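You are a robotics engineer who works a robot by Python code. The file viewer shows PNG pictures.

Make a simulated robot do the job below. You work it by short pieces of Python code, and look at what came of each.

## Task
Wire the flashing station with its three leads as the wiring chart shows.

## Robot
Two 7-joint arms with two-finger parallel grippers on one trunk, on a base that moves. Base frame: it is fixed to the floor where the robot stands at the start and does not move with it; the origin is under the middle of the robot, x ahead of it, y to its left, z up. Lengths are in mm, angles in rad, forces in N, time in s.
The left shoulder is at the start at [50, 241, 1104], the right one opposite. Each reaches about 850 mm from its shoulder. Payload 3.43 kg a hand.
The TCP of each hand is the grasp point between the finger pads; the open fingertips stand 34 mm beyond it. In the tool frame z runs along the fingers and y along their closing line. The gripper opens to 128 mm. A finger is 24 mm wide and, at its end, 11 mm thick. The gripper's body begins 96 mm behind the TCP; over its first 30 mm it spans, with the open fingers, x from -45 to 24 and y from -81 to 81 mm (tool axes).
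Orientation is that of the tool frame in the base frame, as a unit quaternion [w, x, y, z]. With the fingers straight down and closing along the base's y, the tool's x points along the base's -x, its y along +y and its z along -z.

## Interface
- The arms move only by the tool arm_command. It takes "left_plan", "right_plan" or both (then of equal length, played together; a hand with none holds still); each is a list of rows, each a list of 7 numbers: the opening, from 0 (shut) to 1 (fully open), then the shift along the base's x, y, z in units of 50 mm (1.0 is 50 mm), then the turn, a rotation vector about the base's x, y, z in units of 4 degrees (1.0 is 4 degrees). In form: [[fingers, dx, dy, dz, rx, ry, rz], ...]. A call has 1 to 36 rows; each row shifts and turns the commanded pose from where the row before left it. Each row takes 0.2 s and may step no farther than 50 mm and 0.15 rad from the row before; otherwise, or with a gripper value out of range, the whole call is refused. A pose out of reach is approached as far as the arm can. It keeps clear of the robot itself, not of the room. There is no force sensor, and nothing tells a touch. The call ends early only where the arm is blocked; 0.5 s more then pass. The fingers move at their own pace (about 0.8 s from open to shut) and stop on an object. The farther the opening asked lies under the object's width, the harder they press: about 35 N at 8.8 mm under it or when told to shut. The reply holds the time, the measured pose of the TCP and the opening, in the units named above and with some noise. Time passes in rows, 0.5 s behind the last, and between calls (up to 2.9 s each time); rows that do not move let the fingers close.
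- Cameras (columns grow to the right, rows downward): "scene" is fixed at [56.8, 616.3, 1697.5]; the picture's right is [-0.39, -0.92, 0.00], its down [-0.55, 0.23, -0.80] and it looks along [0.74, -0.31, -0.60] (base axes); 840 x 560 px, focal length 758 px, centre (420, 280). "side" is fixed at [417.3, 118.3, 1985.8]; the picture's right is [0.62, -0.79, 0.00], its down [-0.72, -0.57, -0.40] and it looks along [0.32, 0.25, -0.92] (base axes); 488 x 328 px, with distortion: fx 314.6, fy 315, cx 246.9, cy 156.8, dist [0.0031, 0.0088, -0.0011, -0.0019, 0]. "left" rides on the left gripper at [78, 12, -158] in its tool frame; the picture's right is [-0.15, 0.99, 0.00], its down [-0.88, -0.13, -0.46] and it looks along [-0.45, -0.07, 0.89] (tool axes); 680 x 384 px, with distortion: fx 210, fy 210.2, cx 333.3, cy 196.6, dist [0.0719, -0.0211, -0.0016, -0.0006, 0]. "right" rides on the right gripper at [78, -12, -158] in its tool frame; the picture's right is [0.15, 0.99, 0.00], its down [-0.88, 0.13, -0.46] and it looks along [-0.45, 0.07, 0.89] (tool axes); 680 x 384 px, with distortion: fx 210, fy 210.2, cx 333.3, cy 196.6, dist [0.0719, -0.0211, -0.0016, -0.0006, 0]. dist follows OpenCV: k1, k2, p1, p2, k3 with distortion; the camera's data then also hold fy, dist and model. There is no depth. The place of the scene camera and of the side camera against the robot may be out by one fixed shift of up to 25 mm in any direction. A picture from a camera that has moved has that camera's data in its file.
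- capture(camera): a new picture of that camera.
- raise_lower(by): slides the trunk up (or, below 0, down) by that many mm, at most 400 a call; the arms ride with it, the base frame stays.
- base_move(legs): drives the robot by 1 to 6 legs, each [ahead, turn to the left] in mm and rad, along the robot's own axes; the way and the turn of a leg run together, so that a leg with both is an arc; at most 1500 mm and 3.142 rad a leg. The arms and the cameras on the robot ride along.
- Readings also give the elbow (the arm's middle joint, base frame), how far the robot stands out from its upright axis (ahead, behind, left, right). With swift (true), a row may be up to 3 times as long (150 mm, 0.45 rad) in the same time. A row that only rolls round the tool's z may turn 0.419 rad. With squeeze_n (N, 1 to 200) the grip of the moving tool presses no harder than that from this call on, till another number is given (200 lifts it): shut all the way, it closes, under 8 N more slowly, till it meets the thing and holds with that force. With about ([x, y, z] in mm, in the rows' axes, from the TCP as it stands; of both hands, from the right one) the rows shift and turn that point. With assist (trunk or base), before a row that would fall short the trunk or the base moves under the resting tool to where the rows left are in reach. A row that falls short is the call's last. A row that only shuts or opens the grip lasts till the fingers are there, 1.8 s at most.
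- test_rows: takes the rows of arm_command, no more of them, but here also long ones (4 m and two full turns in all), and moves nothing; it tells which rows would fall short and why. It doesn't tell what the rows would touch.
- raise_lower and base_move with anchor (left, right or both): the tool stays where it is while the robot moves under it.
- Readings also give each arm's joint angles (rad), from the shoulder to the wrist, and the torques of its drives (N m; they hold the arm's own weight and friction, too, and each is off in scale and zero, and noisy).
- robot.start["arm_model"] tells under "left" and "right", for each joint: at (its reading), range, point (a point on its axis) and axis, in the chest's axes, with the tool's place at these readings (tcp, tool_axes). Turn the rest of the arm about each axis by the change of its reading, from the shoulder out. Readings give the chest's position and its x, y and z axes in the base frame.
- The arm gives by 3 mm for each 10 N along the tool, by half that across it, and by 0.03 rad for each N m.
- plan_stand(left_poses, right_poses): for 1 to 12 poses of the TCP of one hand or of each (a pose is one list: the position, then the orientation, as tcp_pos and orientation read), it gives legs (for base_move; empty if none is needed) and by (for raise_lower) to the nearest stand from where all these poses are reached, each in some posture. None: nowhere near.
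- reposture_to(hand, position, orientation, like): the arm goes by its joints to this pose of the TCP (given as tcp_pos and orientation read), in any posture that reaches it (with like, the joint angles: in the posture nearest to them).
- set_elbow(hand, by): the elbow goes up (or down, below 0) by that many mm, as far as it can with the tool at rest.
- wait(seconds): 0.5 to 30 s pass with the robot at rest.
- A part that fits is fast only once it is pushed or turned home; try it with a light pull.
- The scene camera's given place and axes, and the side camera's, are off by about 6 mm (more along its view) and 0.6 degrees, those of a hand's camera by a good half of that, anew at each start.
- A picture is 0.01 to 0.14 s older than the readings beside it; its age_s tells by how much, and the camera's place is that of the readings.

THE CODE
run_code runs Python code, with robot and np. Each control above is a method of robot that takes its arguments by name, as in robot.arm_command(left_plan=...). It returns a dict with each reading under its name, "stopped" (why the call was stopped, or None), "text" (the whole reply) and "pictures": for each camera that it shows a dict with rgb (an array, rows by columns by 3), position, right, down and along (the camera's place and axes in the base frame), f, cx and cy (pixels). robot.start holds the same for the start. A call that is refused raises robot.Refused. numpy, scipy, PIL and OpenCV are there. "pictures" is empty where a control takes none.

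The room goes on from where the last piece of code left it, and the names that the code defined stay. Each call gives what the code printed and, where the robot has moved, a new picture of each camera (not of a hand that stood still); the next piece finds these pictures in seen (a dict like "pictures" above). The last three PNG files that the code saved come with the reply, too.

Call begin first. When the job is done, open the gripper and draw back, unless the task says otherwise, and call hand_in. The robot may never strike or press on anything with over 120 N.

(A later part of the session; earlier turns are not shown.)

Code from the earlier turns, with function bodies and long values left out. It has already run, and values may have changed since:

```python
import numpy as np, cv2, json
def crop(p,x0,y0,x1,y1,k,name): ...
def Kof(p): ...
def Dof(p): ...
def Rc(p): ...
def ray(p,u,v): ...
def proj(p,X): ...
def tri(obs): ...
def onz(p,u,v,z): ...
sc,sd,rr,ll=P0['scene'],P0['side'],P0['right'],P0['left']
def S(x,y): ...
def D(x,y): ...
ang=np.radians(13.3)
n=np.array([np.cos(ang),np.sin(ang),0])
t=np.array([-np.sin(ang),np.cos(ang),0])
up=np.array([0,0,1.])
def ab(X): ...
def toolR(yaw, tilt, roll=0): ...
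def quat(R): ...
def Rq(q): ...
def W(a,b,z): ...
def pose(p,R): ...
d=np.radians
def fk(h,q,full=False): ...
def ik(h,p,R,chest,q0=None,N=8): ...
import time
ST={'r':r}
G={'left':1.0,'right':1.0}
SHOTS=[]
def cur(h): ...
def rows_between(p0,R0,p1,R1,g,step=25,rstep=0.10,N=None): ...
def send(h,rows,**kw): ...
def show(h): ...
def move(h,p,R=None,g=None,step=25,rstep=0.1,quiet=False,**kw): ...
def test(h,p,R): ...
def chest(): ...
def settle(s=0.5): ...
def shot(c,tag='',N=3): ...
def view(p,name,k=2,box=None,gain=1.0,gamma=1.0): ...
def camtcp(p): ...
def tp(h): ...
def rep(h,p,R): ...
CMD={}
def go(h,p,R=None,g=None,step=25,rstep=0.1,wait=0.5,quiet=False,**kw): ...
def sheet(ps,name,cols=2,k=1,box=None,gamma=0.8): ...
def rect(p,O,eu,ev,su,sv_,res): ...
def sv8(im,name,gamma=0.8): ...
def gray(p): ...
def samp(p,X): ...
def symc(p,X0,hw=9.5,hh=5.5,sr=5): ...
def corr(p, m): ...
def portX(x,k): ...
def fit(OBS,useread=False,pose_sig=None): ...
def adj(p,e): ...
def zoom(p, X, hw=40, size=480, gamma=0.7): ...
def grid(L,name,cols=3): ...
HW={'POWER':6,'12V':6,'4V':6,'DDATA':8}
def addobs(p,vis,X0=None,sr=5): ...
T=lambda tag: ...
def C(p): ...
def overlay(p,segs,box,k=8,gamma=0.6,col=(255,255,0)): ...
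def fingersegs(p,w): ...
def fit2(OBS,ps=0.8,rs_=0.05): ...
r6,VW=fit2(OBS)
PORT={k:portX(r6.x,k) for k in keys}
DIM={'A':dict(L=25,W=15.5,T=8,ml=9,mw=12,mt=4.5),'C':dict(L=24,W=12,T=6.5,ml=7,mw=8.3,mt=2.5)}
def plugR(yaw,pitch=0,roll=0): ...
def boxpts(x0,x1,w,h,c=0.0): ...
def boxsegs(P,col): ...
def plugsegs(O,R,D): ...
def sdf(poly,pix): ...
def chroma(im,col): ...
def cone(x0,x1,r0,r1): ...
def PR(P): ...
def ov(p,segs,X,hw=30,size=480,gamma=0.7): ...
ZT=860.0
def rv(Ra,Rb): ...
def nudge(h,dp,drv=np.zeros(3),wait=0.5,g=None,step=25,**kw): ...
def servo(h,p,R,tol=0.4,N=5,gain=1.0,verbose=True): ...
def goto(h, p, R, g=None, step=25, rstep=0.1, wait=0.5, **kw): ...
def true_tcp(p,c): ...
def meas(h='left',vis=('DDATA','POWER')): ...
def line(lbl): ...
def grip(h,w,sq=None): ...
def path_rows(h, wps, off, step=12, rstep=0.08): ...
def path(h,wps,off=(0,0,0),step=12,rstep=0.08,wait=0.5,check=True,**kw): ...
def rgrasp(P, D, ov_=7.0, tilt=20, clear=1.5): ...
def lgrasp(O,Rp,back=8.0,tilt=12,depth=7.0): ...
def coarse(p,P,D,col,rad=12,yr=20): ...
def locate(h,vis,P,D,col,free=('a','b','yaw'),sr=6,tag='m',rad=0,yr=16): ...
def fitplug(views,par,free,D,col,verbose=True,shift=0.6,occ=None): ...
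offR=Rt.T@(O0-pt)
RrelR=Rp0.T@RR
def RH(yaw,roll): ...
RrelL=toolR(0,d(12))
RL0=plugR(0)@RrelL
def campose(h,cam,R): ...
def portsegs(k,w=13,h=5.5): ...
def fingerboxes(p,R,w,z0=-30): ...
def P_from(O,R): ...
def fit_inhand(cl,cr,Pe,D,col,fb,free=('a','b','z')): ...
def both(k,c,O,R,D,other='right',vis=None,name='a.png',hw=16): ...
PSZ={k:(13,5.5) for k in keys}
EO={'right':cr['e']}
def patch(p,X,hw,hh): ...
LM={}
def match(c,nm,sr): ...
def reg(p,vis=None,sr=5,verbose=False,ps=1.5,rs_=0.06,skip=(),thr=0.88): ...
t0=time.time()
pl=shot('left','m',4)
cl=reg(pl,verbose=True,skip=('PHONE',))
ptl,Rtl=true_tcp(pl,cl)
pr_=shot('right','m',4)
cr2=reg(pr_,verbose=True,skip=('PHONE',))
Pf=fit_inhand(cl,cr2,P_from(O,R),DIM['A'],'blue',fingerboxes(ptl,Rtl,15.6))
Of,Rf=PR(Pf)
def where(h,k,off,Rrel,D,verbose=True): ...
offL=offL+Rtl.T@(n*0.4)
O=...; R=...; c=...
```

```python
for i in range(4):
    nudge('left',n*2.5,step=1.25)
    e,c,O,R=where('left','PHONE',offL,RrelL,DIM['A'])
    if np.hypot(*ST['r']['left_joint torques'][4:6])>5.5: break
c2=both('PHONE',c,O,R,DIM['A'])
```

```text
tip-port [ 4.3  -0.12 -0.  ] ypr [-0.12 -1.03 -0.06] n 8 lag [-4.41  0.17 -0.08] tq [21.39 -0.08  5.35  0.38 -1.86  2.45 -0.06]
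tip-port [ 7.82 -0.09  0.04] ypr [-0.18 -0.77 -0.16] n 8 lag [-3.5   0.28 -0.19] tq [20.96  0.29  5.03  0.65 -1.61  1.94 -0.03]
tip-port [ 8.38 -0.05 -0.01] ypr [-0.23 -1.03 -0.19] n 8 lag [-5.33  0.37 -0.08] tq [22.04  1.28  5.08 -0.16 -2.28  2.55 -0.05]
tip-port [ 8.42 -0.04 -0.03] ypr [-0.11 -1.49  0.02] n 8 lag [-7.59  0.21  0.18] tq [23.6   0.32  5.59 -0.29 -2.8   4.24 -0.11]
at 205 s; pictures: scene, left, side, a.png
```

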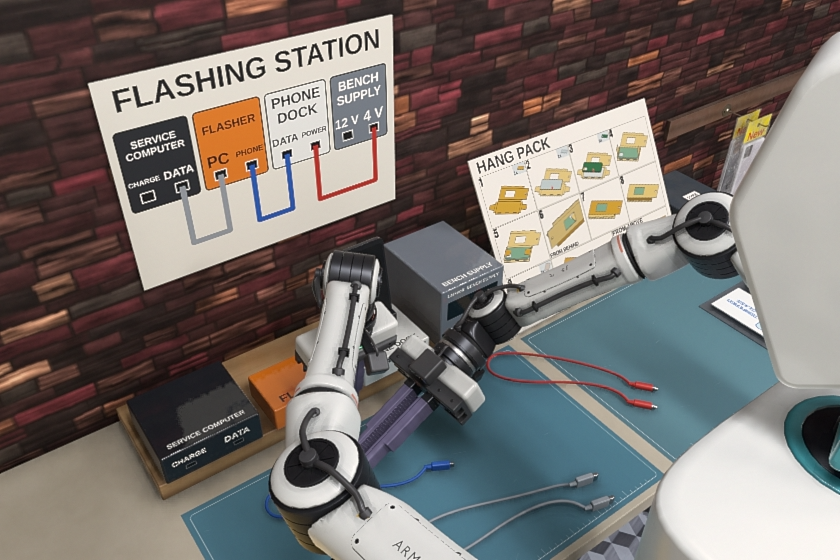

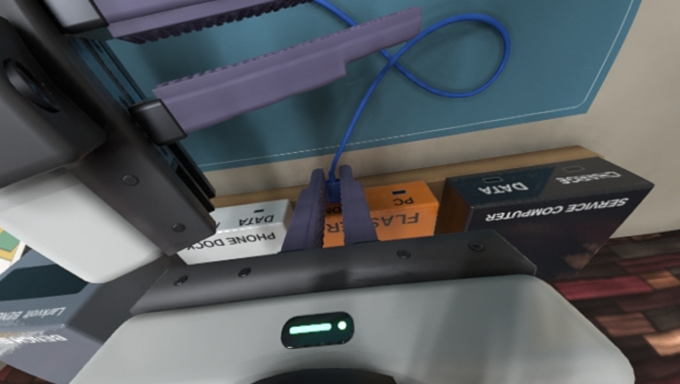

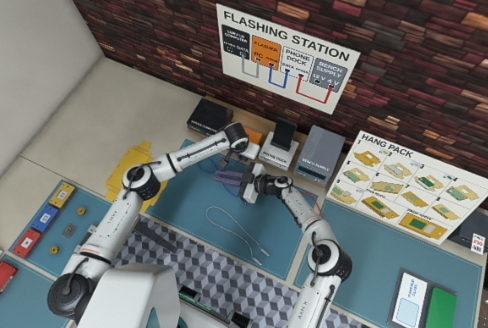

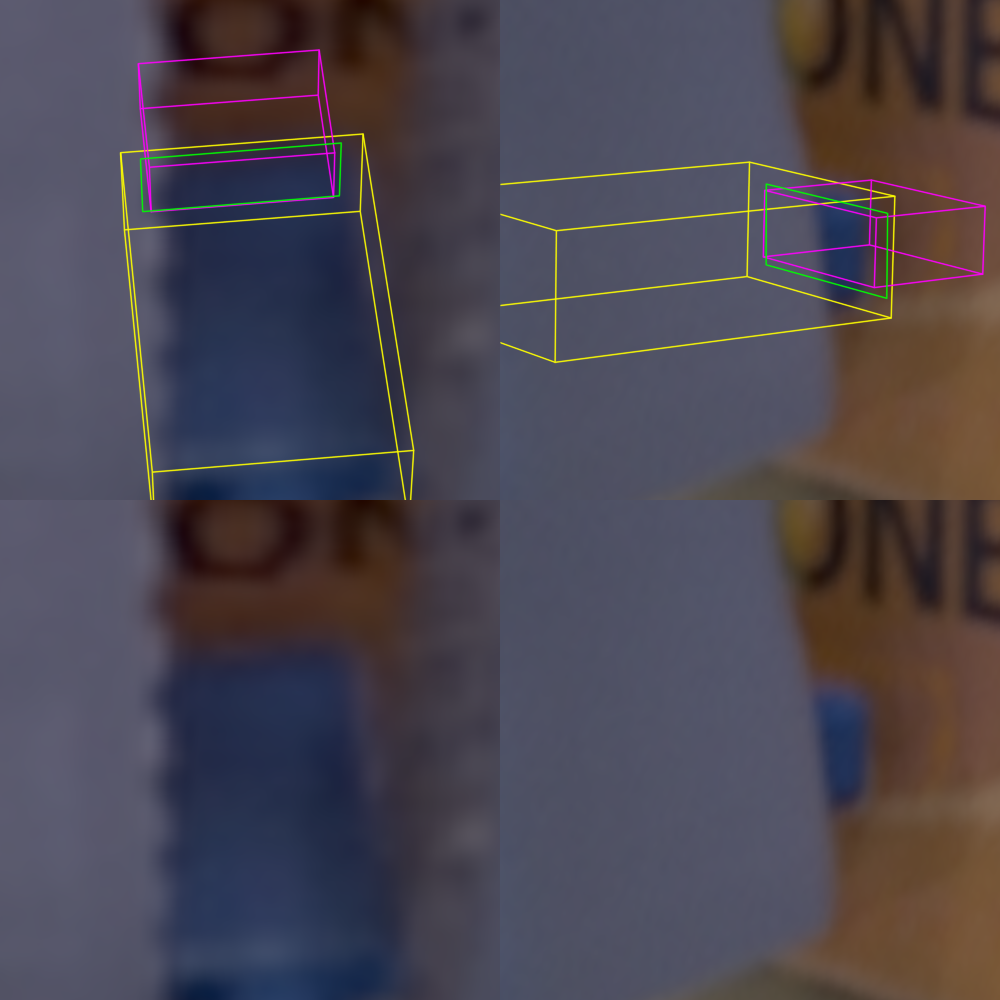

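```python
nudge('left',-n*7.3,step=2);e,c,O,R=where('left','PHONE',offL,RrelL,DIM['A'])
nudge('left',-n*1.7,step=1);e,c,O,R=where('left','PHONE',offL,RrelL,DIM['A'])
nudge('left',n*5,step=2);e,c,O,R=where('left','PHONE',offL,RrelL,DIM['A'])
nudge('left',-n*2.5,step=2);e,c,O,R=where('left','PHONE',offL,RrelL,DIM['A'])
grip('left',30)
nudge('left',up*35-n*5,step=8)
pl=shot('left','m',4);cl=reg(pl,skip=('PHONE',));b=C(shot('right','m',4))
grid([zoom(x,PORT['PHONE']-n*12,28,600) for x in(cl,b)],'a.png',2)
```

```text
tip-port [ 8.5  -0.13 -0.03] ypr [-0.29 -0.42 -0.29] n 8 lag [-0.67  0.37 -0.48] tq [19.14  0.81  4.51  0.82 -0.98  0.4  -0.01]
tip-port [ 8.43 -0.05  0.04] ypr [-0.22 -0.34 -0.27] n 8 lag [ 0.93  0.39 -0.47] tq [19.04  0.92  4.11  0.83 -0.83  0.29  0.02]
tip-port [ 8.44 -0.07 -0.04] ypr [-0.25 -0.99 -0.25] n 8 lag [-3.79  0.39 -0.13] tq [21.36  2.05  4.75 -0.28 -2.22  2.02 -0.05]
tip-port [ 8.46 -0.08 -0.05] ypr [-0.09 -0.78 -0.12] n 8 lag [-1.35  0.22 -0.28] tq [20.5  -0.01  5.19  0.91 -1.2   1.17 -0.03]
left width 29.8
at 214 s; pictures: scene, left, side, a.png
```

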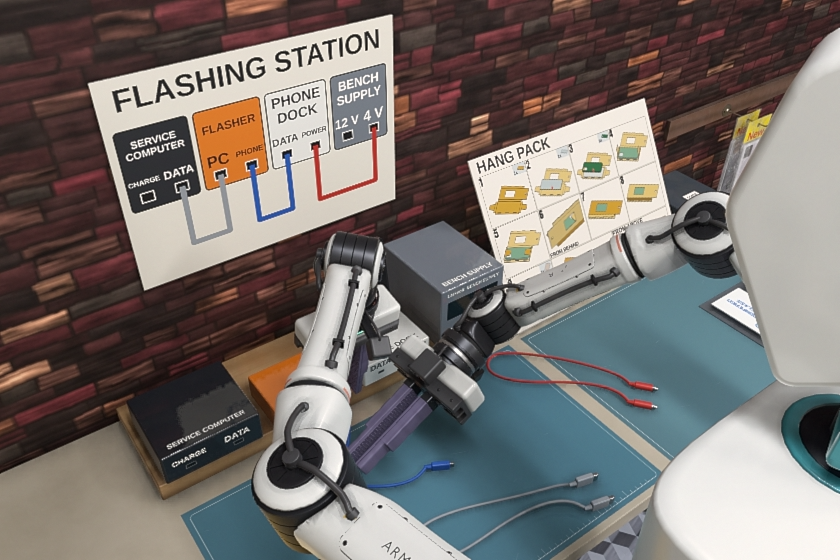

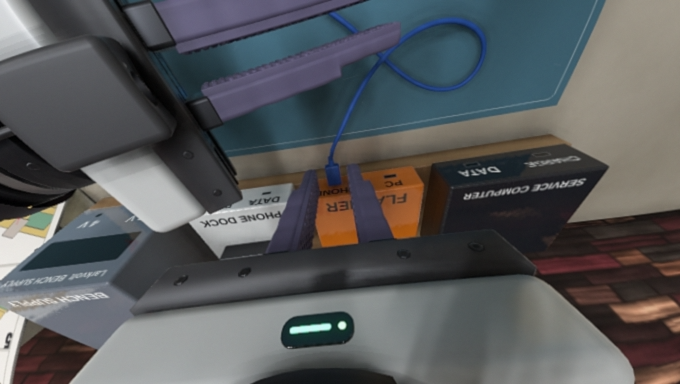

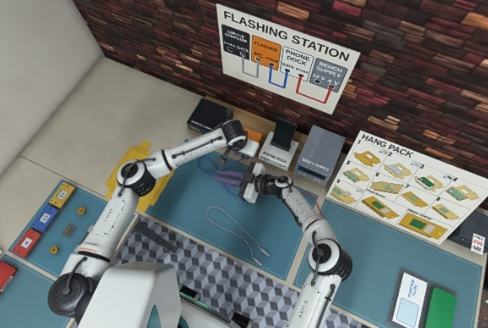

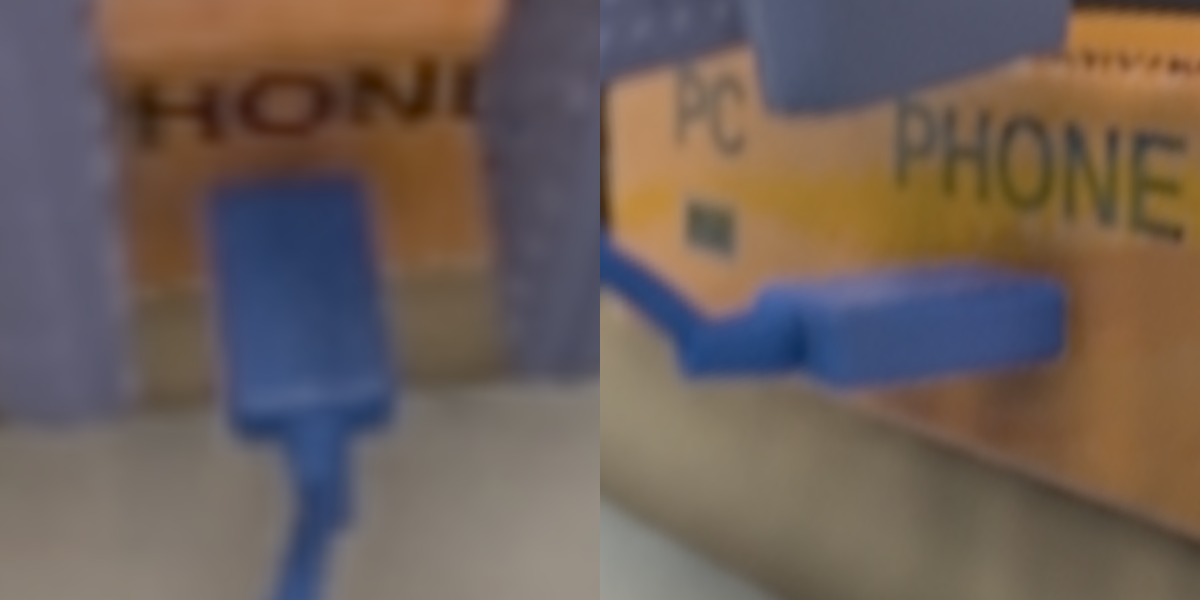

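```python
path('right',[(W(740,120,985),toolR(ang+d(75),d(60))),(W(700,20,990),toolR(ang+d(55),d(50)))],step=20,rstep=0.1)
b=reg(shot('right','m',4));
g0=ab(onz(sc if False else seen['scene'],441,465,863));print(g0)
path('left',[(W(820,215,1000),toolR(ang+d(-20),d(12))),(W(735,135,935),toolR(ang+d(-110),d(12)))],step=20,rstep=0.1)
PCb,c,pt,Rt=locate('left',1,dict(a=g0[0]-14,b=g0[1]-10,z=ZT+3.5,yaw=-112,pitch=0,roll=0),DIM['C'],'blue',rad=14)
sg=plugsegs(*PR(PCb),DIM['C'])
grid([ov(x,sg,PR(PCb)[0],30,500) for x in(c,b)]+[zoom(x,PR(PCb)[0],30,500) for x in(c,b)],'a.png',2)
```

```text
right read err [ 3.47 -0.41 -0.3 ] [-0.05 -0.06  0.45] w 12.7 q [ 2.22  0.8  -2.57  2.19  0.57 -0.14  1.22]
[730.05 160.77 863.  ]
left read err [ 1.33  0.54 -1.6 ] [ 0.24  0.49 -0.12] w 29.8 q [ 1.36  0.28 -1.37  1.35  1.51 -1.54 -0.89]
reg 10 [-0.74  0.09 -0.54] true-cmd [-0.78  0.63 -0.53] [ 0.23  0.39 -0.12]
{'a': 728.31, 'b': 140.92, 'yaw': -119.7} rms 0.489 [-0. -0.]
at 222 s; pictures: scene, right, left, side, a.png
```

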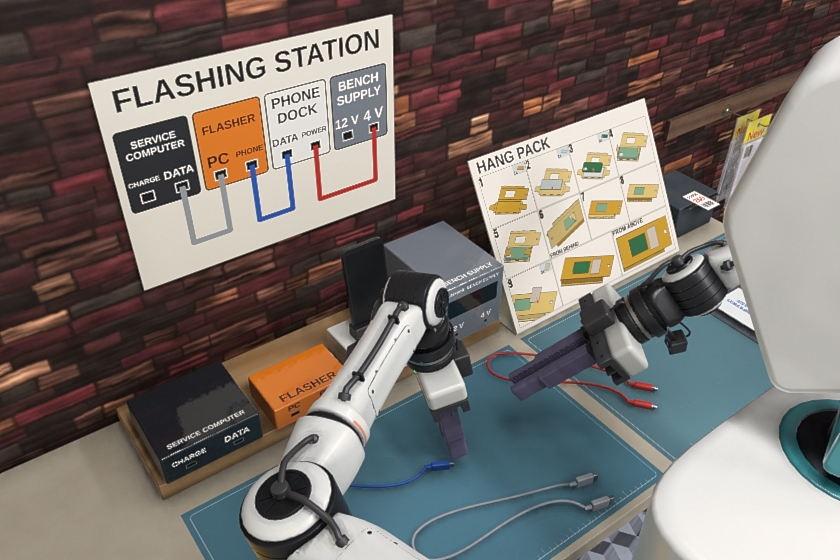

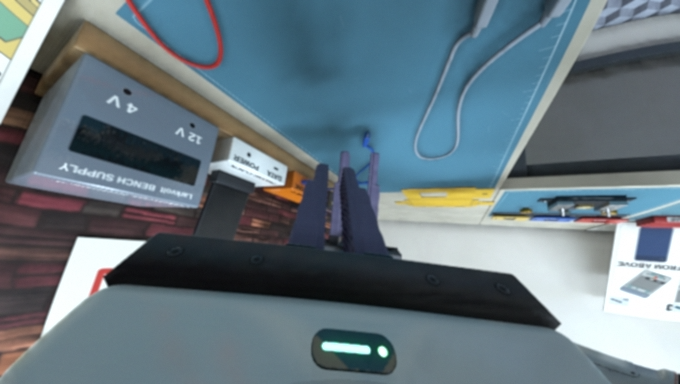

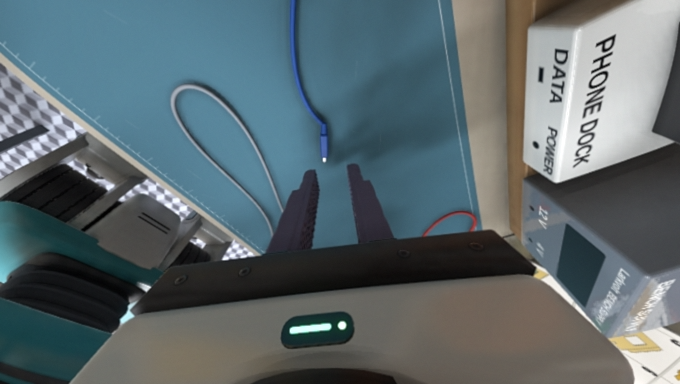

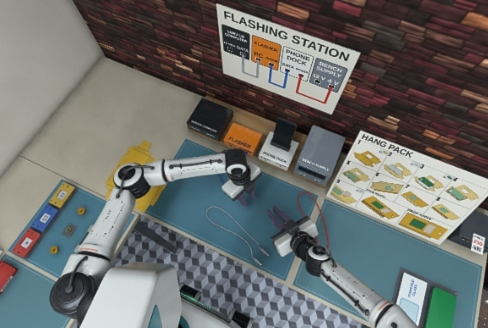

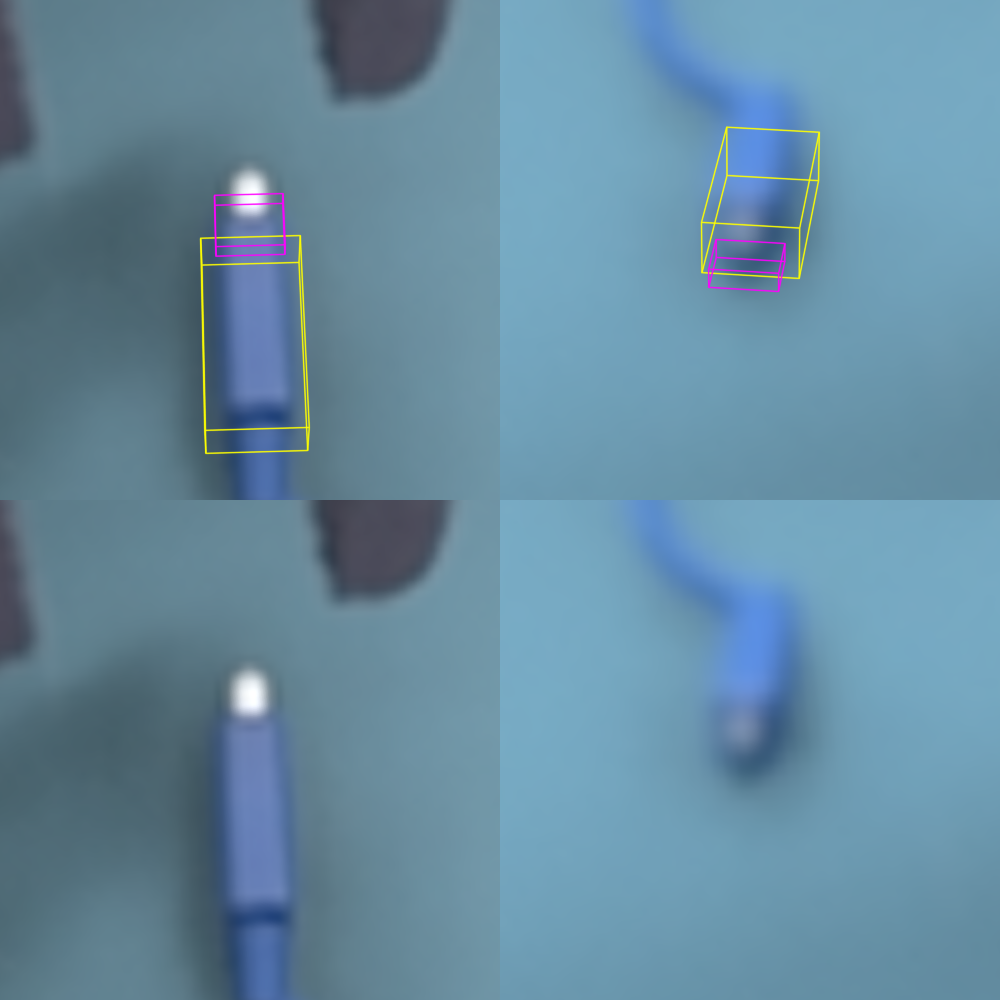

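```python
PCb=dict(PCb,z=ZT+5.9,roll=-90);PCb,_=fitplug([c],PCb,['a','b','yaw'],DIM['C'],'blue',shift=0.01)
CMD['left']=(0.5*(pt+CMD['left'][0]),CMD['left'][1])
path('left',[(W(735,200,1010),toolR(ang+d(-80),d(12))),(W(700,370,1040),toolR(ang+d(-60),d(12)))],step=25,rstep=0.1)
def hover_right(P,D,col,w=26,via=None):
    pR,RR,sx=rgrasp(P,D,ov_=6.0,tilt=5,clear=2.0);G['right']=w/128
    path('right',([via] if via else [])+[(pR+up*60,RR),(pR+up*22,RR)],step=15,rstep=0.1)
    P3,c,pt,Rt=locate('right',1,P,D,col)
    grid([ov(c,plugsegs(*PR(P3),D),PR(P3)[0],30,500),zoom(c,PR(P3)[0],30,500)],'a.png',2)
    return P3,c,pt,Rt
P3,c,pt,Rt=hover_right(PCb,DIM['C'],'blue')
```

```text
{'a': 729.07, 'b': 141.28, 'yaw': -118.2} rms 0.448 [0. 0.]
left read err [ 0.22 -0.78 -2.5 ] [ 0.04  0.23 -0.11] w 29.8 q [ 1.46  1.   -1.2   1.84  1.64 -1.65 -0.22]
right read err [ 1.76 -0.98  1.78] [-0.07  0.18 -0.14] w 25.6 q [ 1.9   0.05 -2.18  1.4   2.04 -1.    0.06]
reg 3 [-0.41  0.63  0.  ] true-cmd [0.54 0.53 0.72] [-0.04  0.19  0.04]
{'a': 728.57, 'b': 141.37, 'yaw': -119.03} rms 0.249 [-0.  0.]
at 229 s; pictures: scene, right, left, side, a.png
```

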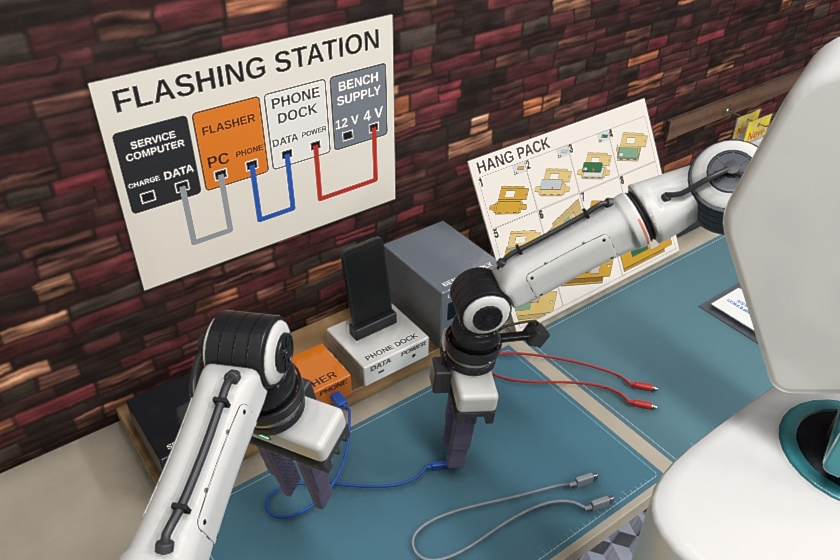

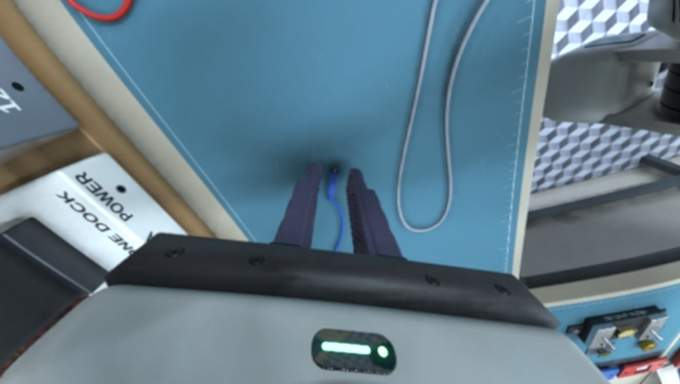

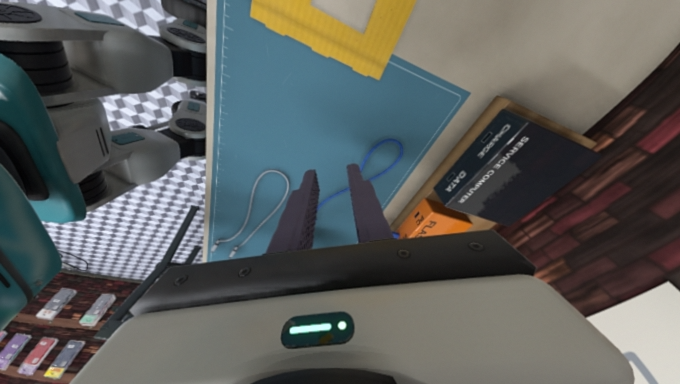

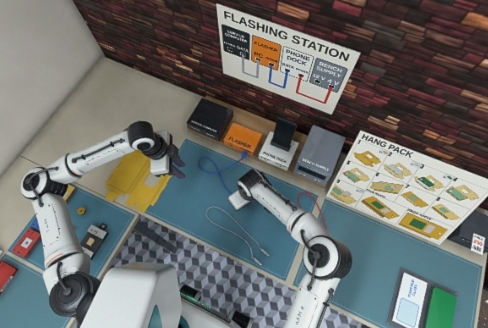

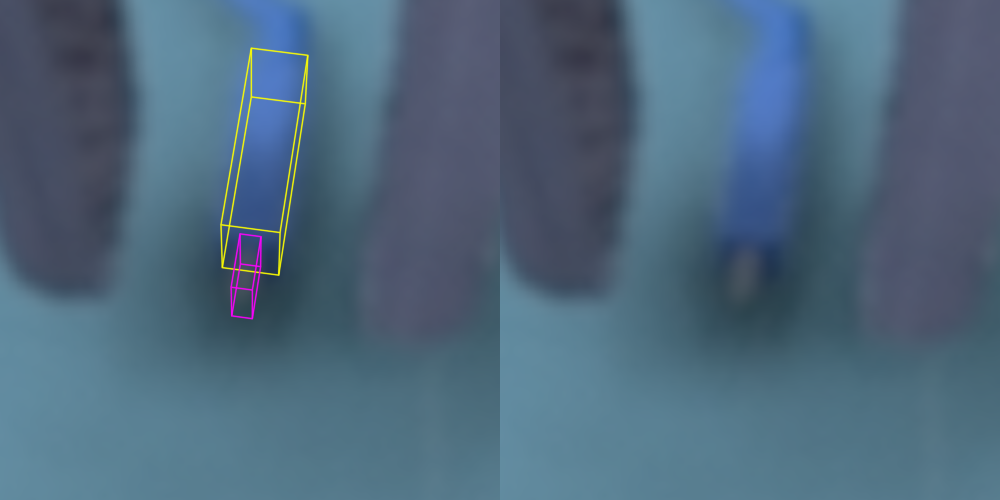

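```python
def pick_right(P,D,pt,ov_=5.5,clear=1.5):
    global offR,RrelR
    CMD['right']=(0.5*(pt+CMD['right'][0]),CMD['right'][1])
    pR,RR,sx=rgrasp(P,D,ov_=ov_,tilt=5,clear=clear)
    path('right',[(pR+up*10,RR),(pR,RR)],step=6)
    _,c,pt,Rt=locate('right',1,None,None,None)
    grip('right',0,200)
    O0,Rp0=PR(P);offR=Rt.T@(O0-pt);offR[1]=0;RrelR=Rp0.T@RR;print('offR',offR)
    return O0,RR,c
P4=dict(P3,a=728.8,b=141.3,yaw=-118.8)
O0,RR,c=pick_right(P4,DIM['C'],pt)
if 4<ST['r']['right_gripper_width']<8.5:
    Oh=W(765,140,970)
    path('right',[(O0+up*30,RR),(W(750,135,960),RH(-88,-60))],off=offR,step=15)
    path('right',[(Oh,RH(-65,0))],off=offR,step=15);show('right')
```

```text
right read err [ 1.19 -0.68 -1.12] [-0.07  0.2   0.05] w 25.6 q [ 1.86  0.03 -2.22  1.39  2.04 -0.95  0.07]
reg 3 [ 0.09 -0.63  0.39] true-cmd [ 0.36  1.19 -0.98] [0.01 0.3  0.11]
right width 7.0
offR [-5.47  0.   30.11]
right read err [-0.78 -0.16  1.74] [-0.01 -0.14  0.19] w 7.0 q [ 2.18  0.08 -2.24  1.85  1.43 -0.81  0.2 ]
right read err [ 1.54 -2.12 -0.2 ] [-0.17 -0.19 -0.08] w 7.0 q [ 1.37  0.48 -2.19  2.01 -0.71 -1.27  0.55]
right ab [743.2  118.09 969.8 ] w 7.0 q [ 1.37  0.48 -2.19  2.01 -0.71 -1.27  0.55] elb [ 565.8  -252.43 1129.3 ] t 239.3
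at 239 s; pictures: scene, right, side
```

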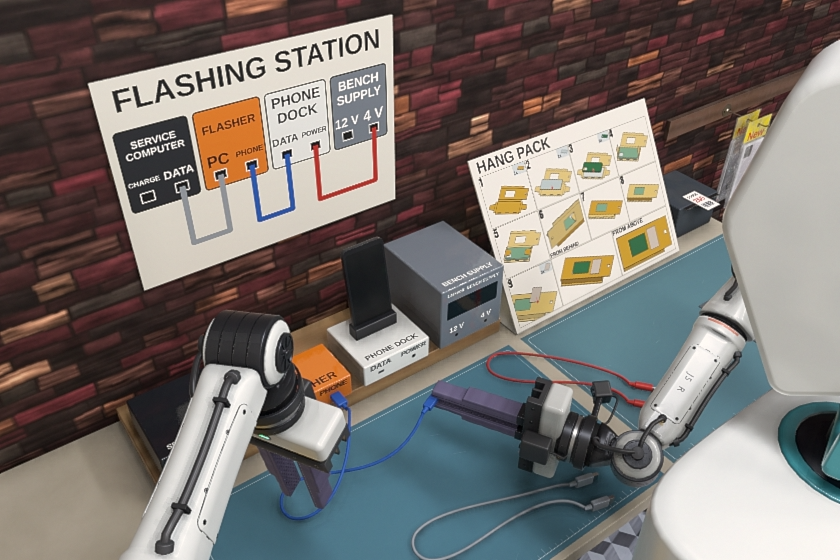

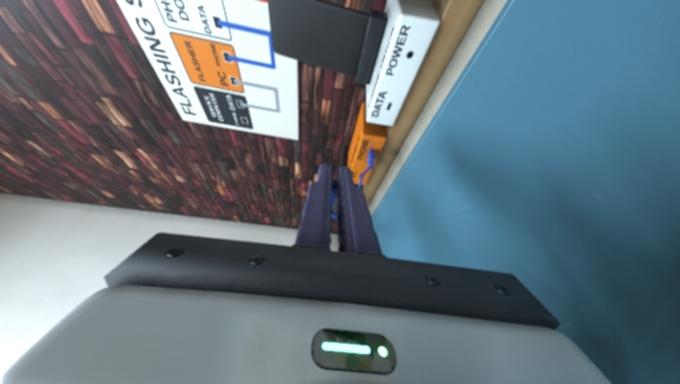

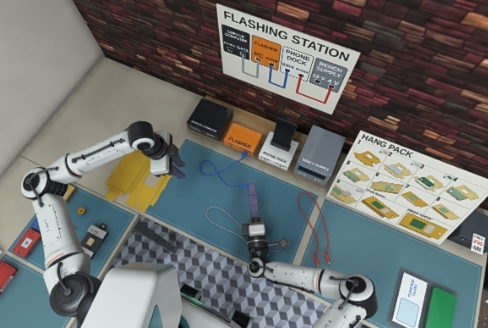

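```python
DIM['C'].update(T=7.8,W=12,L=25)
def hover_left(Oh,psi,D,col,w=32):
    Rh=plugR(d(psi));pLg,RLg=lgrasp(Oh,Rh,back=9.5,tilt=12,depth=7);G['left']=w/128
    path('left',[(pLg+up*65-Rh[:,0]*60,RLg),(pLg+up*35-Rh[:,0]*10,RLg)],step=20)
    _,cl,ptl,Rtl=locate('left',1,None,None,None);_,cr,ptr,Rtr=locate('right',1,None,None,None)
    Oe=ptr+Rtr@offR;Re=Rtr@RrelR.T;Pe=P_from(Oe,Re);print(Pe)
    Pf,_=fitplug([cl],Pe,['a','b','yaw'],D,col,shift=0.01,occ=[fingerboxes(ptr,Rtr,7)])
    Of,Rf=PR(dict(Pf,yaw=0.7*Pe['yaw']+0.3*Pf['yaw']))
    edge=[round(float(-(ptr+Rtr@np.array([-12,0,z])-Of)@Rf[:,0]),1) for z in(34,24,14,0)];print('right finger edge behind front',edge)
    sg=plugsegs(Of,Rf,D);grid([ov(cl,sg,Of-Rf[:,0]*10,30,500),zoom(cl,Of-Rf[:,0]*10,30,500),ov(cr,sg,Of-Rf[:,0]*10,30,500)],'a.png',3)
    CMD['left']=(0.6*ptl+0.4*CMD['left'][0],Rtl)
    return Of,Rf,edge
Of,Rf,edge=hover_left(Oh,-65,DIM['C'],'blue')
```

```text
left read err [ 0.23  1.12 -0.42] [0.1  0.34 0.04] w 31.7 q [ 1.5   0.41 -1.28  1.52  1.51 -1.62 -0.05]
reg 10 [-0.68 -0.23 -0.09] true-cmd [-0.02  0.25  0.55] [0.14 0.26 0.08]
reg 8 [-0.45  1.    1.62] true-cmd [-0.42 -0.35  0.15] [-0.36 -0.32 -0.06]
{'a': 764.6058652140401, 'b': 139.62152194282595, 'z': 970.1544799813871, 'yaw': -65.06210656051644, 'pitch': 0.4667632230013939, 'roll': 0.14069407956209387}
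{'a': 764.96, 'b': 136.89, 'yaw': -67.59} rms 0.238 [-0. -0.]
right finger edge behind front [9.5, 8.5, 7.5, 6.1]
at 242 s; pictures: scene, left, side, a.png
```

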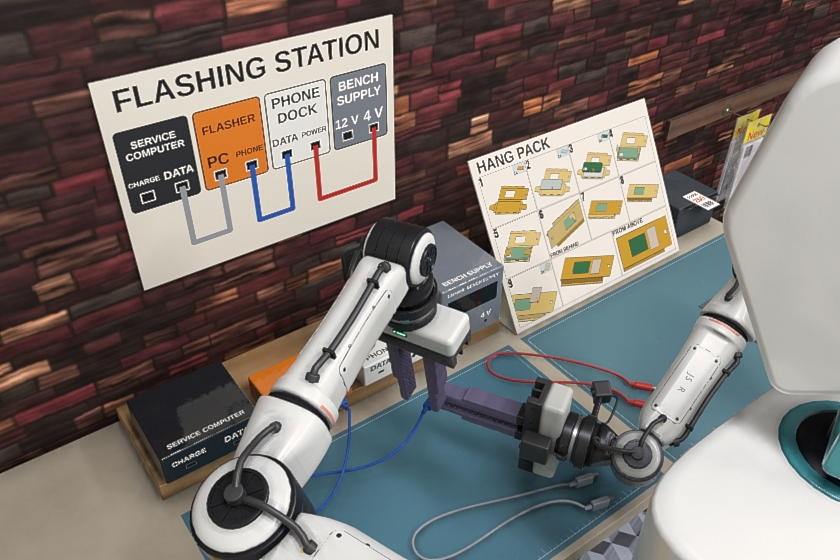

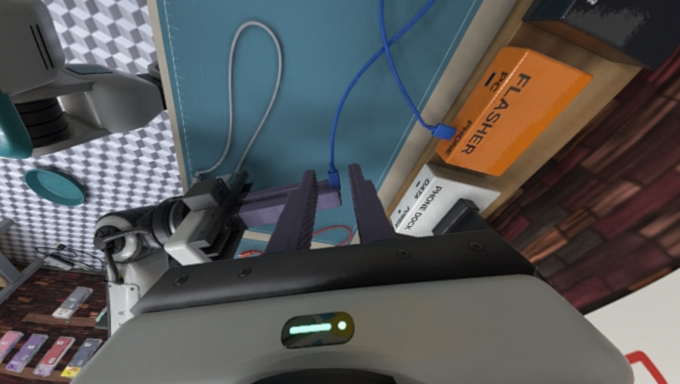

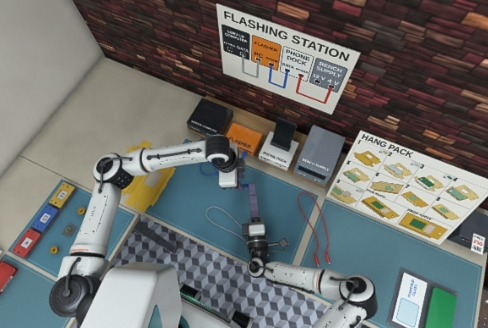

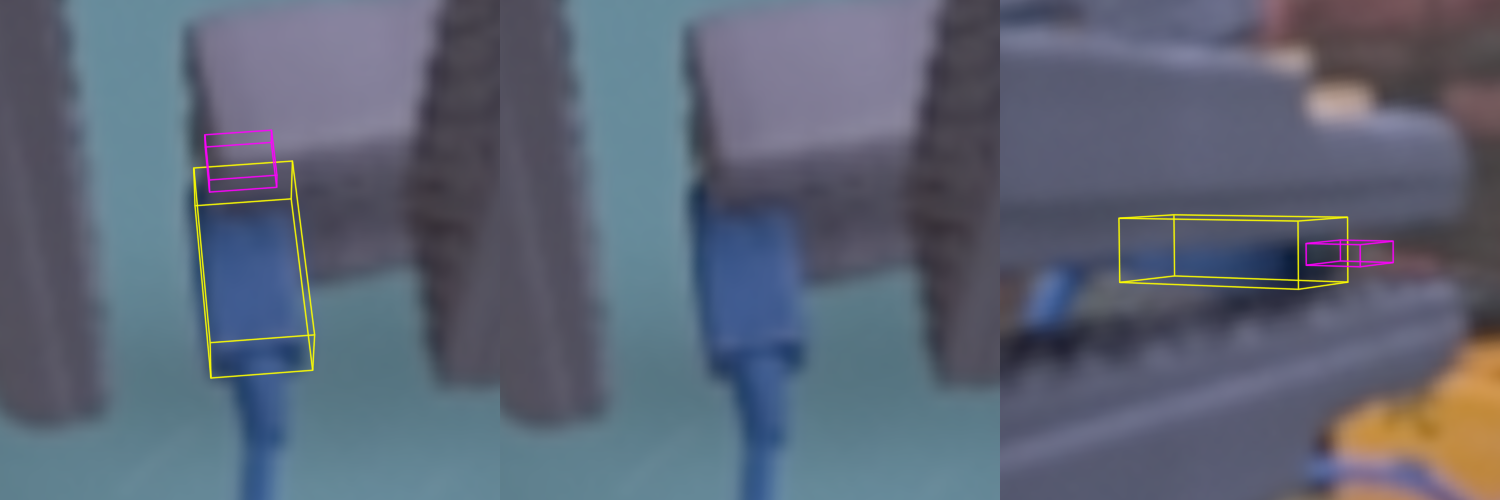

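```python
def take_left(Of,Rf,D,col,back=10.5,w=32):
    pLg,RLg=lgrasp(Of,Rf,back=back,tilt=12,depth=7)
    path('left',[(pLg+up*20-Rf[:,0]*5,RLg),(pLg,RLg)],step=6)
    for i in range(3):
        _,cl,ptl,Rtl=locate('left',1,None,None,None);_,cr,ptr,Rtr=locate('right',1,None,None,None)
        Pg,_=fitplug([cl],P_from(Of,Rf),['a','b'],D,col,shift=0.01,occ=[fingerboxes(ptr,Rtr,7)+fingerboxes(ptl,Rtl,w)])
        Og,Rg_=PR(Pg);off=Rtl.T@(Og-ptl);print('plug in left tool',off)
        if abs(off[1])<0.7: break
        nudge('left',Rtl[:,1]*off[1]*0.8)
    return off,Og,Rg_,cl
def swap(Rf):
    grip('left',0,15);grip('right',30);grip('left',0,200)
    pr,Rr_=CMD['right'];path('right',[(pr-Rr_[:,2]*22+Rf[:,0]*5,Rr_)],step=10);grip('right',70)
offL,Og,Rg_,cl0=take_left(Of,Rf,DIM['C'],'blue')
if abs(offL[1])<1 and -26<offL[0]<-21:
    swap(Rf)
    _,cl,ptl,Rtl=locate('left',1,None,None,None);_,cr,ptr,Rtr=locate('right',1,None,None,None)
    Pf=fit_inhand(cl,cr,P_from(Og-Rg_[:,0]*1.5,Rtl@RrelL.T),DIM['C'],'blue',fingerboxes(ptl,Rtl,12));O1,R1=PR(Pf);offL=Rtl.T@(O1-ptl);print(offL)
    sg=plugsegs(O1,R1,DIM['C'])
    grid([ov(x,sg,O1-R1[:,0]*5,22,500) for x in(cl,cr)]+[zoom(x,O1-R1[:,0]*5,22,500) for x in(cl,cr)],'a.png',2)
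```

```text
left read err [ 0.98  1.29 -0.74] [-0.05 -0.12 -0.13] w 31.7 q [ 1.45  0.4  -1.33  1.52  1.46 -1.54 -0.07]
reg 10 [ 0.77 -1.15  0.78] true-cmd [-0.3   0.19  0.15] [-0.14 -0.2  -0.12]
reg 7 [0.13 1.34 1.48] true-cmd [ 0.2  -0.04 -0.07] [-0.38 -0.31 -0.07]
{'a': 765.88, 'b': 137.07} rms 0.265 [-0. -0.]
plug in left tool [-22.62   1.11  29.52]
reg 10 [-1.27 -0.08 -0.11] true-cmd [-0.67  0.53  0.05] [-0.05 -0.3  -0.06]
reg 7 [0.12 1.34 1.46] true-cmd [ 0.17 -0.02 -0.09] [-0.38 -0.31 -0.07]
{'a': 765.61, 'b': 137.09} rms 0.261 [-0. -0.]
plug in left tool [-22.99   0.1   29.49]
left width 11.9
right width 29.8
left width 11.5
right read err [-0.21 -1.13  1.76] [-0.13 -0.3  -0.12] w 29.8 q [ 1.34  0.55 -2.19  2.09 -0.76 -1.29  0.52]
right width 69.7
reg 10 [-0.1  -0.63  0.05] true-cmd [-0.15  0.03  0.08] [-0.12 -0.2  -0.15]
reg 9 [-0.74  0.42  1.19] true-cmd [-0.26 -0.79  0.83] [-0.22 -0.33 -0.11]
{'a': 765.51, 'b': 139.11, 'z': 969.96} rms 0.413 [ 0.  0. -0.  0.]
[-20.44   0.65  29.15]
at 253 s; pictures: scene, right, left, side, a.png
```

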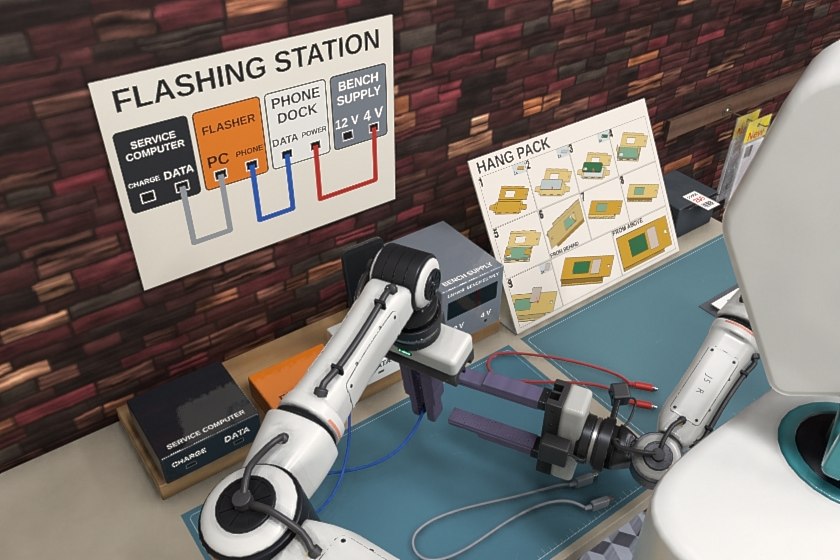

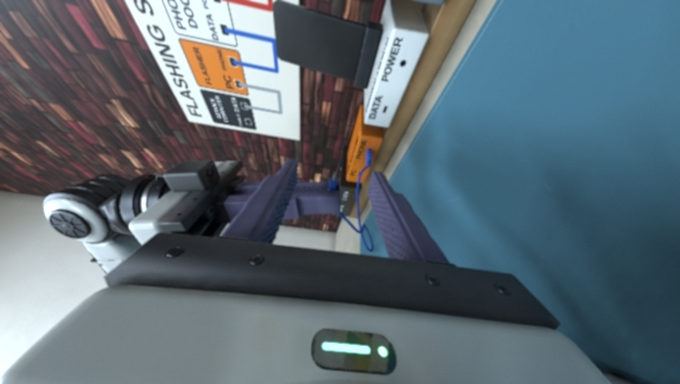

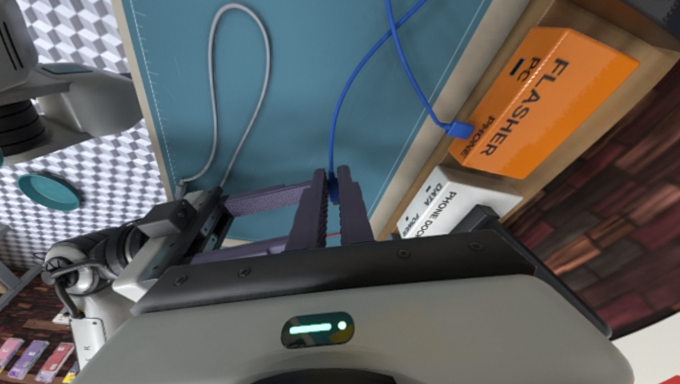

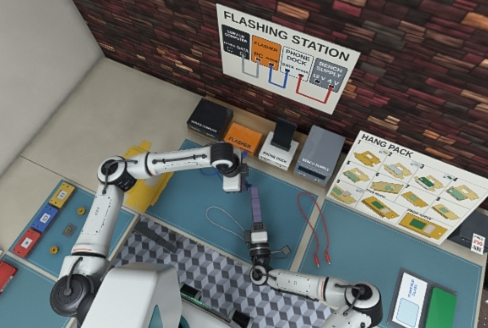

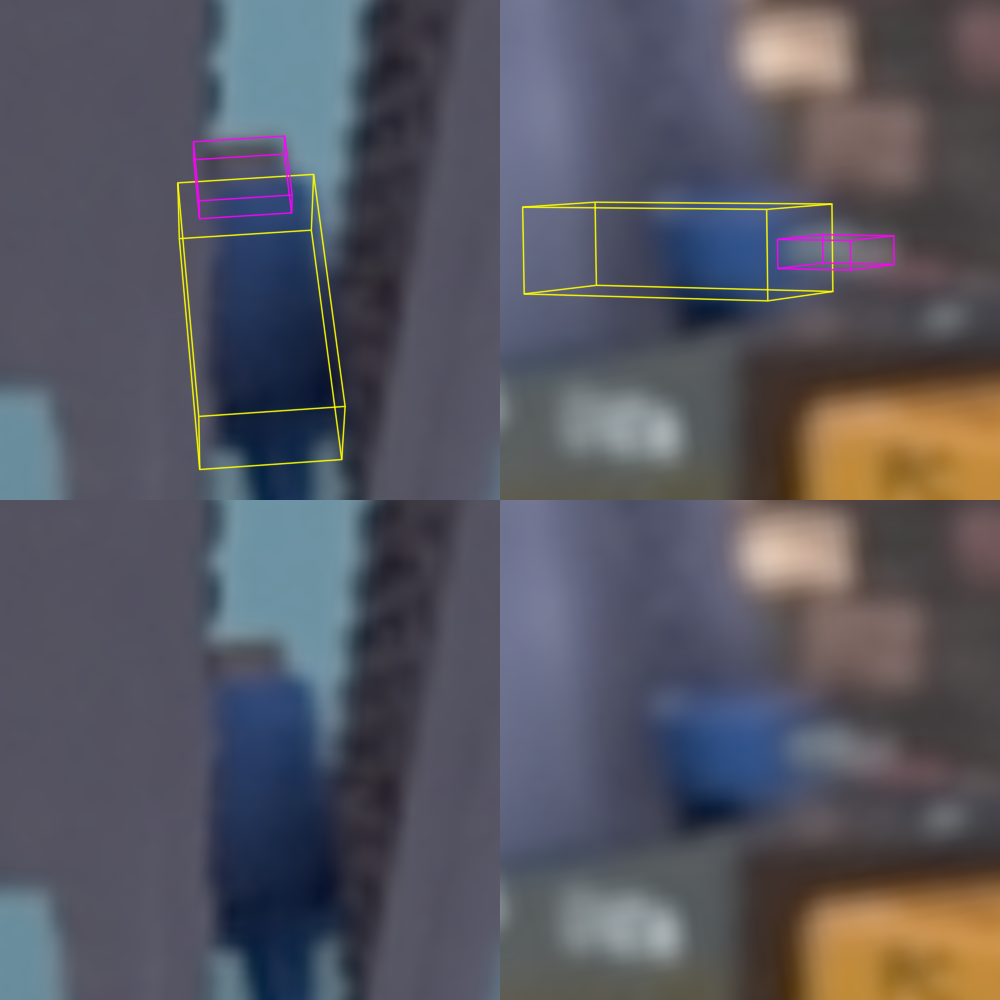

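```python
offL=Rtl.T@(O1+up*0.5-ptl);offL[1]=0.25
pr,Rr_=CMD['right']
path('right',[(pr-Rr_[:,2]*35+up*20-t*50,Rr_)],step=15)
G['right']=0.1
path('right',[(W(690,20,1000),toolR(ang+d(60),d(55)))],step=20,rstep=0.1)
k='DDATA'
path('left',[(W(805,135,945),plugR(d(-20))@RrelL),(PORT[k]-n*50+up*10,RL0),(PORT[k]-n*20,RL0)],off=offL,step=12)
Ro=toolR(ang+d(92),d(65));po=campose('right',W(795,PORT[k]@t-160,938),Ro)
path('right',[(po-t*50+up*20-n*20,Ro),(po,Ro)],step=15,rstep=0.1);show('right')
def regport(p,k):
    # register by the target port alone
    q=C(p);m=None
    uv,sc_,X=symc(q,PORT[k],hw=HW.get(k,9.6),hh=5.6,sr=4);print('port',round(sc_,2),ab(X-PORT[k]))
    return uv,sc_
def stereo(h,o,k,off,Rrel,D,col,w,skip=()):
    p=shot(h,'w',4);c=reg(p,sr=4,ps=2,skip=skip);pt,Rt=true_tcp(p,c);p2=shot(o,'w',4);c2=reg(p2,sr=4,ps=1.5,skip=skip,verbose=True,thr=0.9)
    O=pt+Rt@off;R=Rt@Rrel.T;print('model tip-port',ab(O+R[:,0]*D['ml']-PORT[k]),c['nob'])
    fb=fingerboxes(pt,Rt,w);near=int(np.linalg.norm(fb[1].mean(0)-c2['position'])<np.linalg.norm(fb[0].mean(0)-c2['position']))
    Pf=fitplug([c,c2],P_from(O,R),['a','b','z'],D,col,shift=0.01,occ=[[fb[0 if h=='left' else 1]],[fb[near]]])[0];Of,Rf=PR(Pf)
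    print('fit tip-port',ab(Of+Rf[:,0]*D['ml']-PORT[k]),'off',Rt.T@(Of-pt),'was',off)
    sg=plugsegs(O,R,D)+portsegs(k,*PSZ[k]);X=0.5*(PORT[k]+O)-n*2;hw=max(14,0.5*np.linalg.norm(PORT[k]-O)+8)
    grid([ov(x,sg,X,hw,600) for x in(c,c2)]+[zoom(x,X,hw,600) for x in(c,c2)],'a.png',2)
    return c,c2,pt,Rt,Of,Rf
c,c2,pt,Rt,Of,Rf=stereo('left','right',k,offL,RrelL,DIM['C'],'blue',12)
```

```text
right read err [ 0.65 -3.02  0.46] [-0.13 -0.3  -0.12] w 69.7 q [ 1.28  0.86 -2.17  2.26 -0.94 -1.17  0.49]
right read err [-0.05 -1.53 -0.2 ] [ 0.02 -0.35 -0.07] w 12.3 q [ 2.14  0.96 -2.49  2.21  0.98 -0.1   0.63]
left read err [ 1.8  1.8 -3.2] [ 0.02 -0.02 -0.25] w 11.5 q [ 1.41  0.03 -1.39  0.9   1.18 -1.46  0.84]
right read err [ 0.76 -2.79 -0.02] [ 0.32 -0.23 -0.05] w 12.3 q [ 1.6   0.39 -2.19  1.22  0.2   0.75  1.2 ]
right ab [777.62 149.83 941.9 ] w 12.3 q [ 1.6   0.39 -2.19  1.22  0.2   0.75  1.2 ] elb [ 584.96 -225.31 1194.8 ] t 267.2
[('DDATA_0', 0.95, [0.17, 0.24]), ('DDATA_1', 0.94, [-0.03, -0.01]), ('DDATA', 0.98, [-0.51, -0.16]), ('POWER', 0.99, [-0.0, -0.0])] [-1.18  0.5   0.78]
model tip-port [-12.     1.42  -1.15] 8
{'a': 882.27, 'b': 138.68, 'z': 905.45} rms 0.416 [ 0. -0. -0.  0.]
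fit tip-port [-12.55   1.65  -1.08] off [-20.02   0.47  28.49] was [-20.54   0.25  28.66]
at 267 s; pictures: scene, right, left, side, a.png
```

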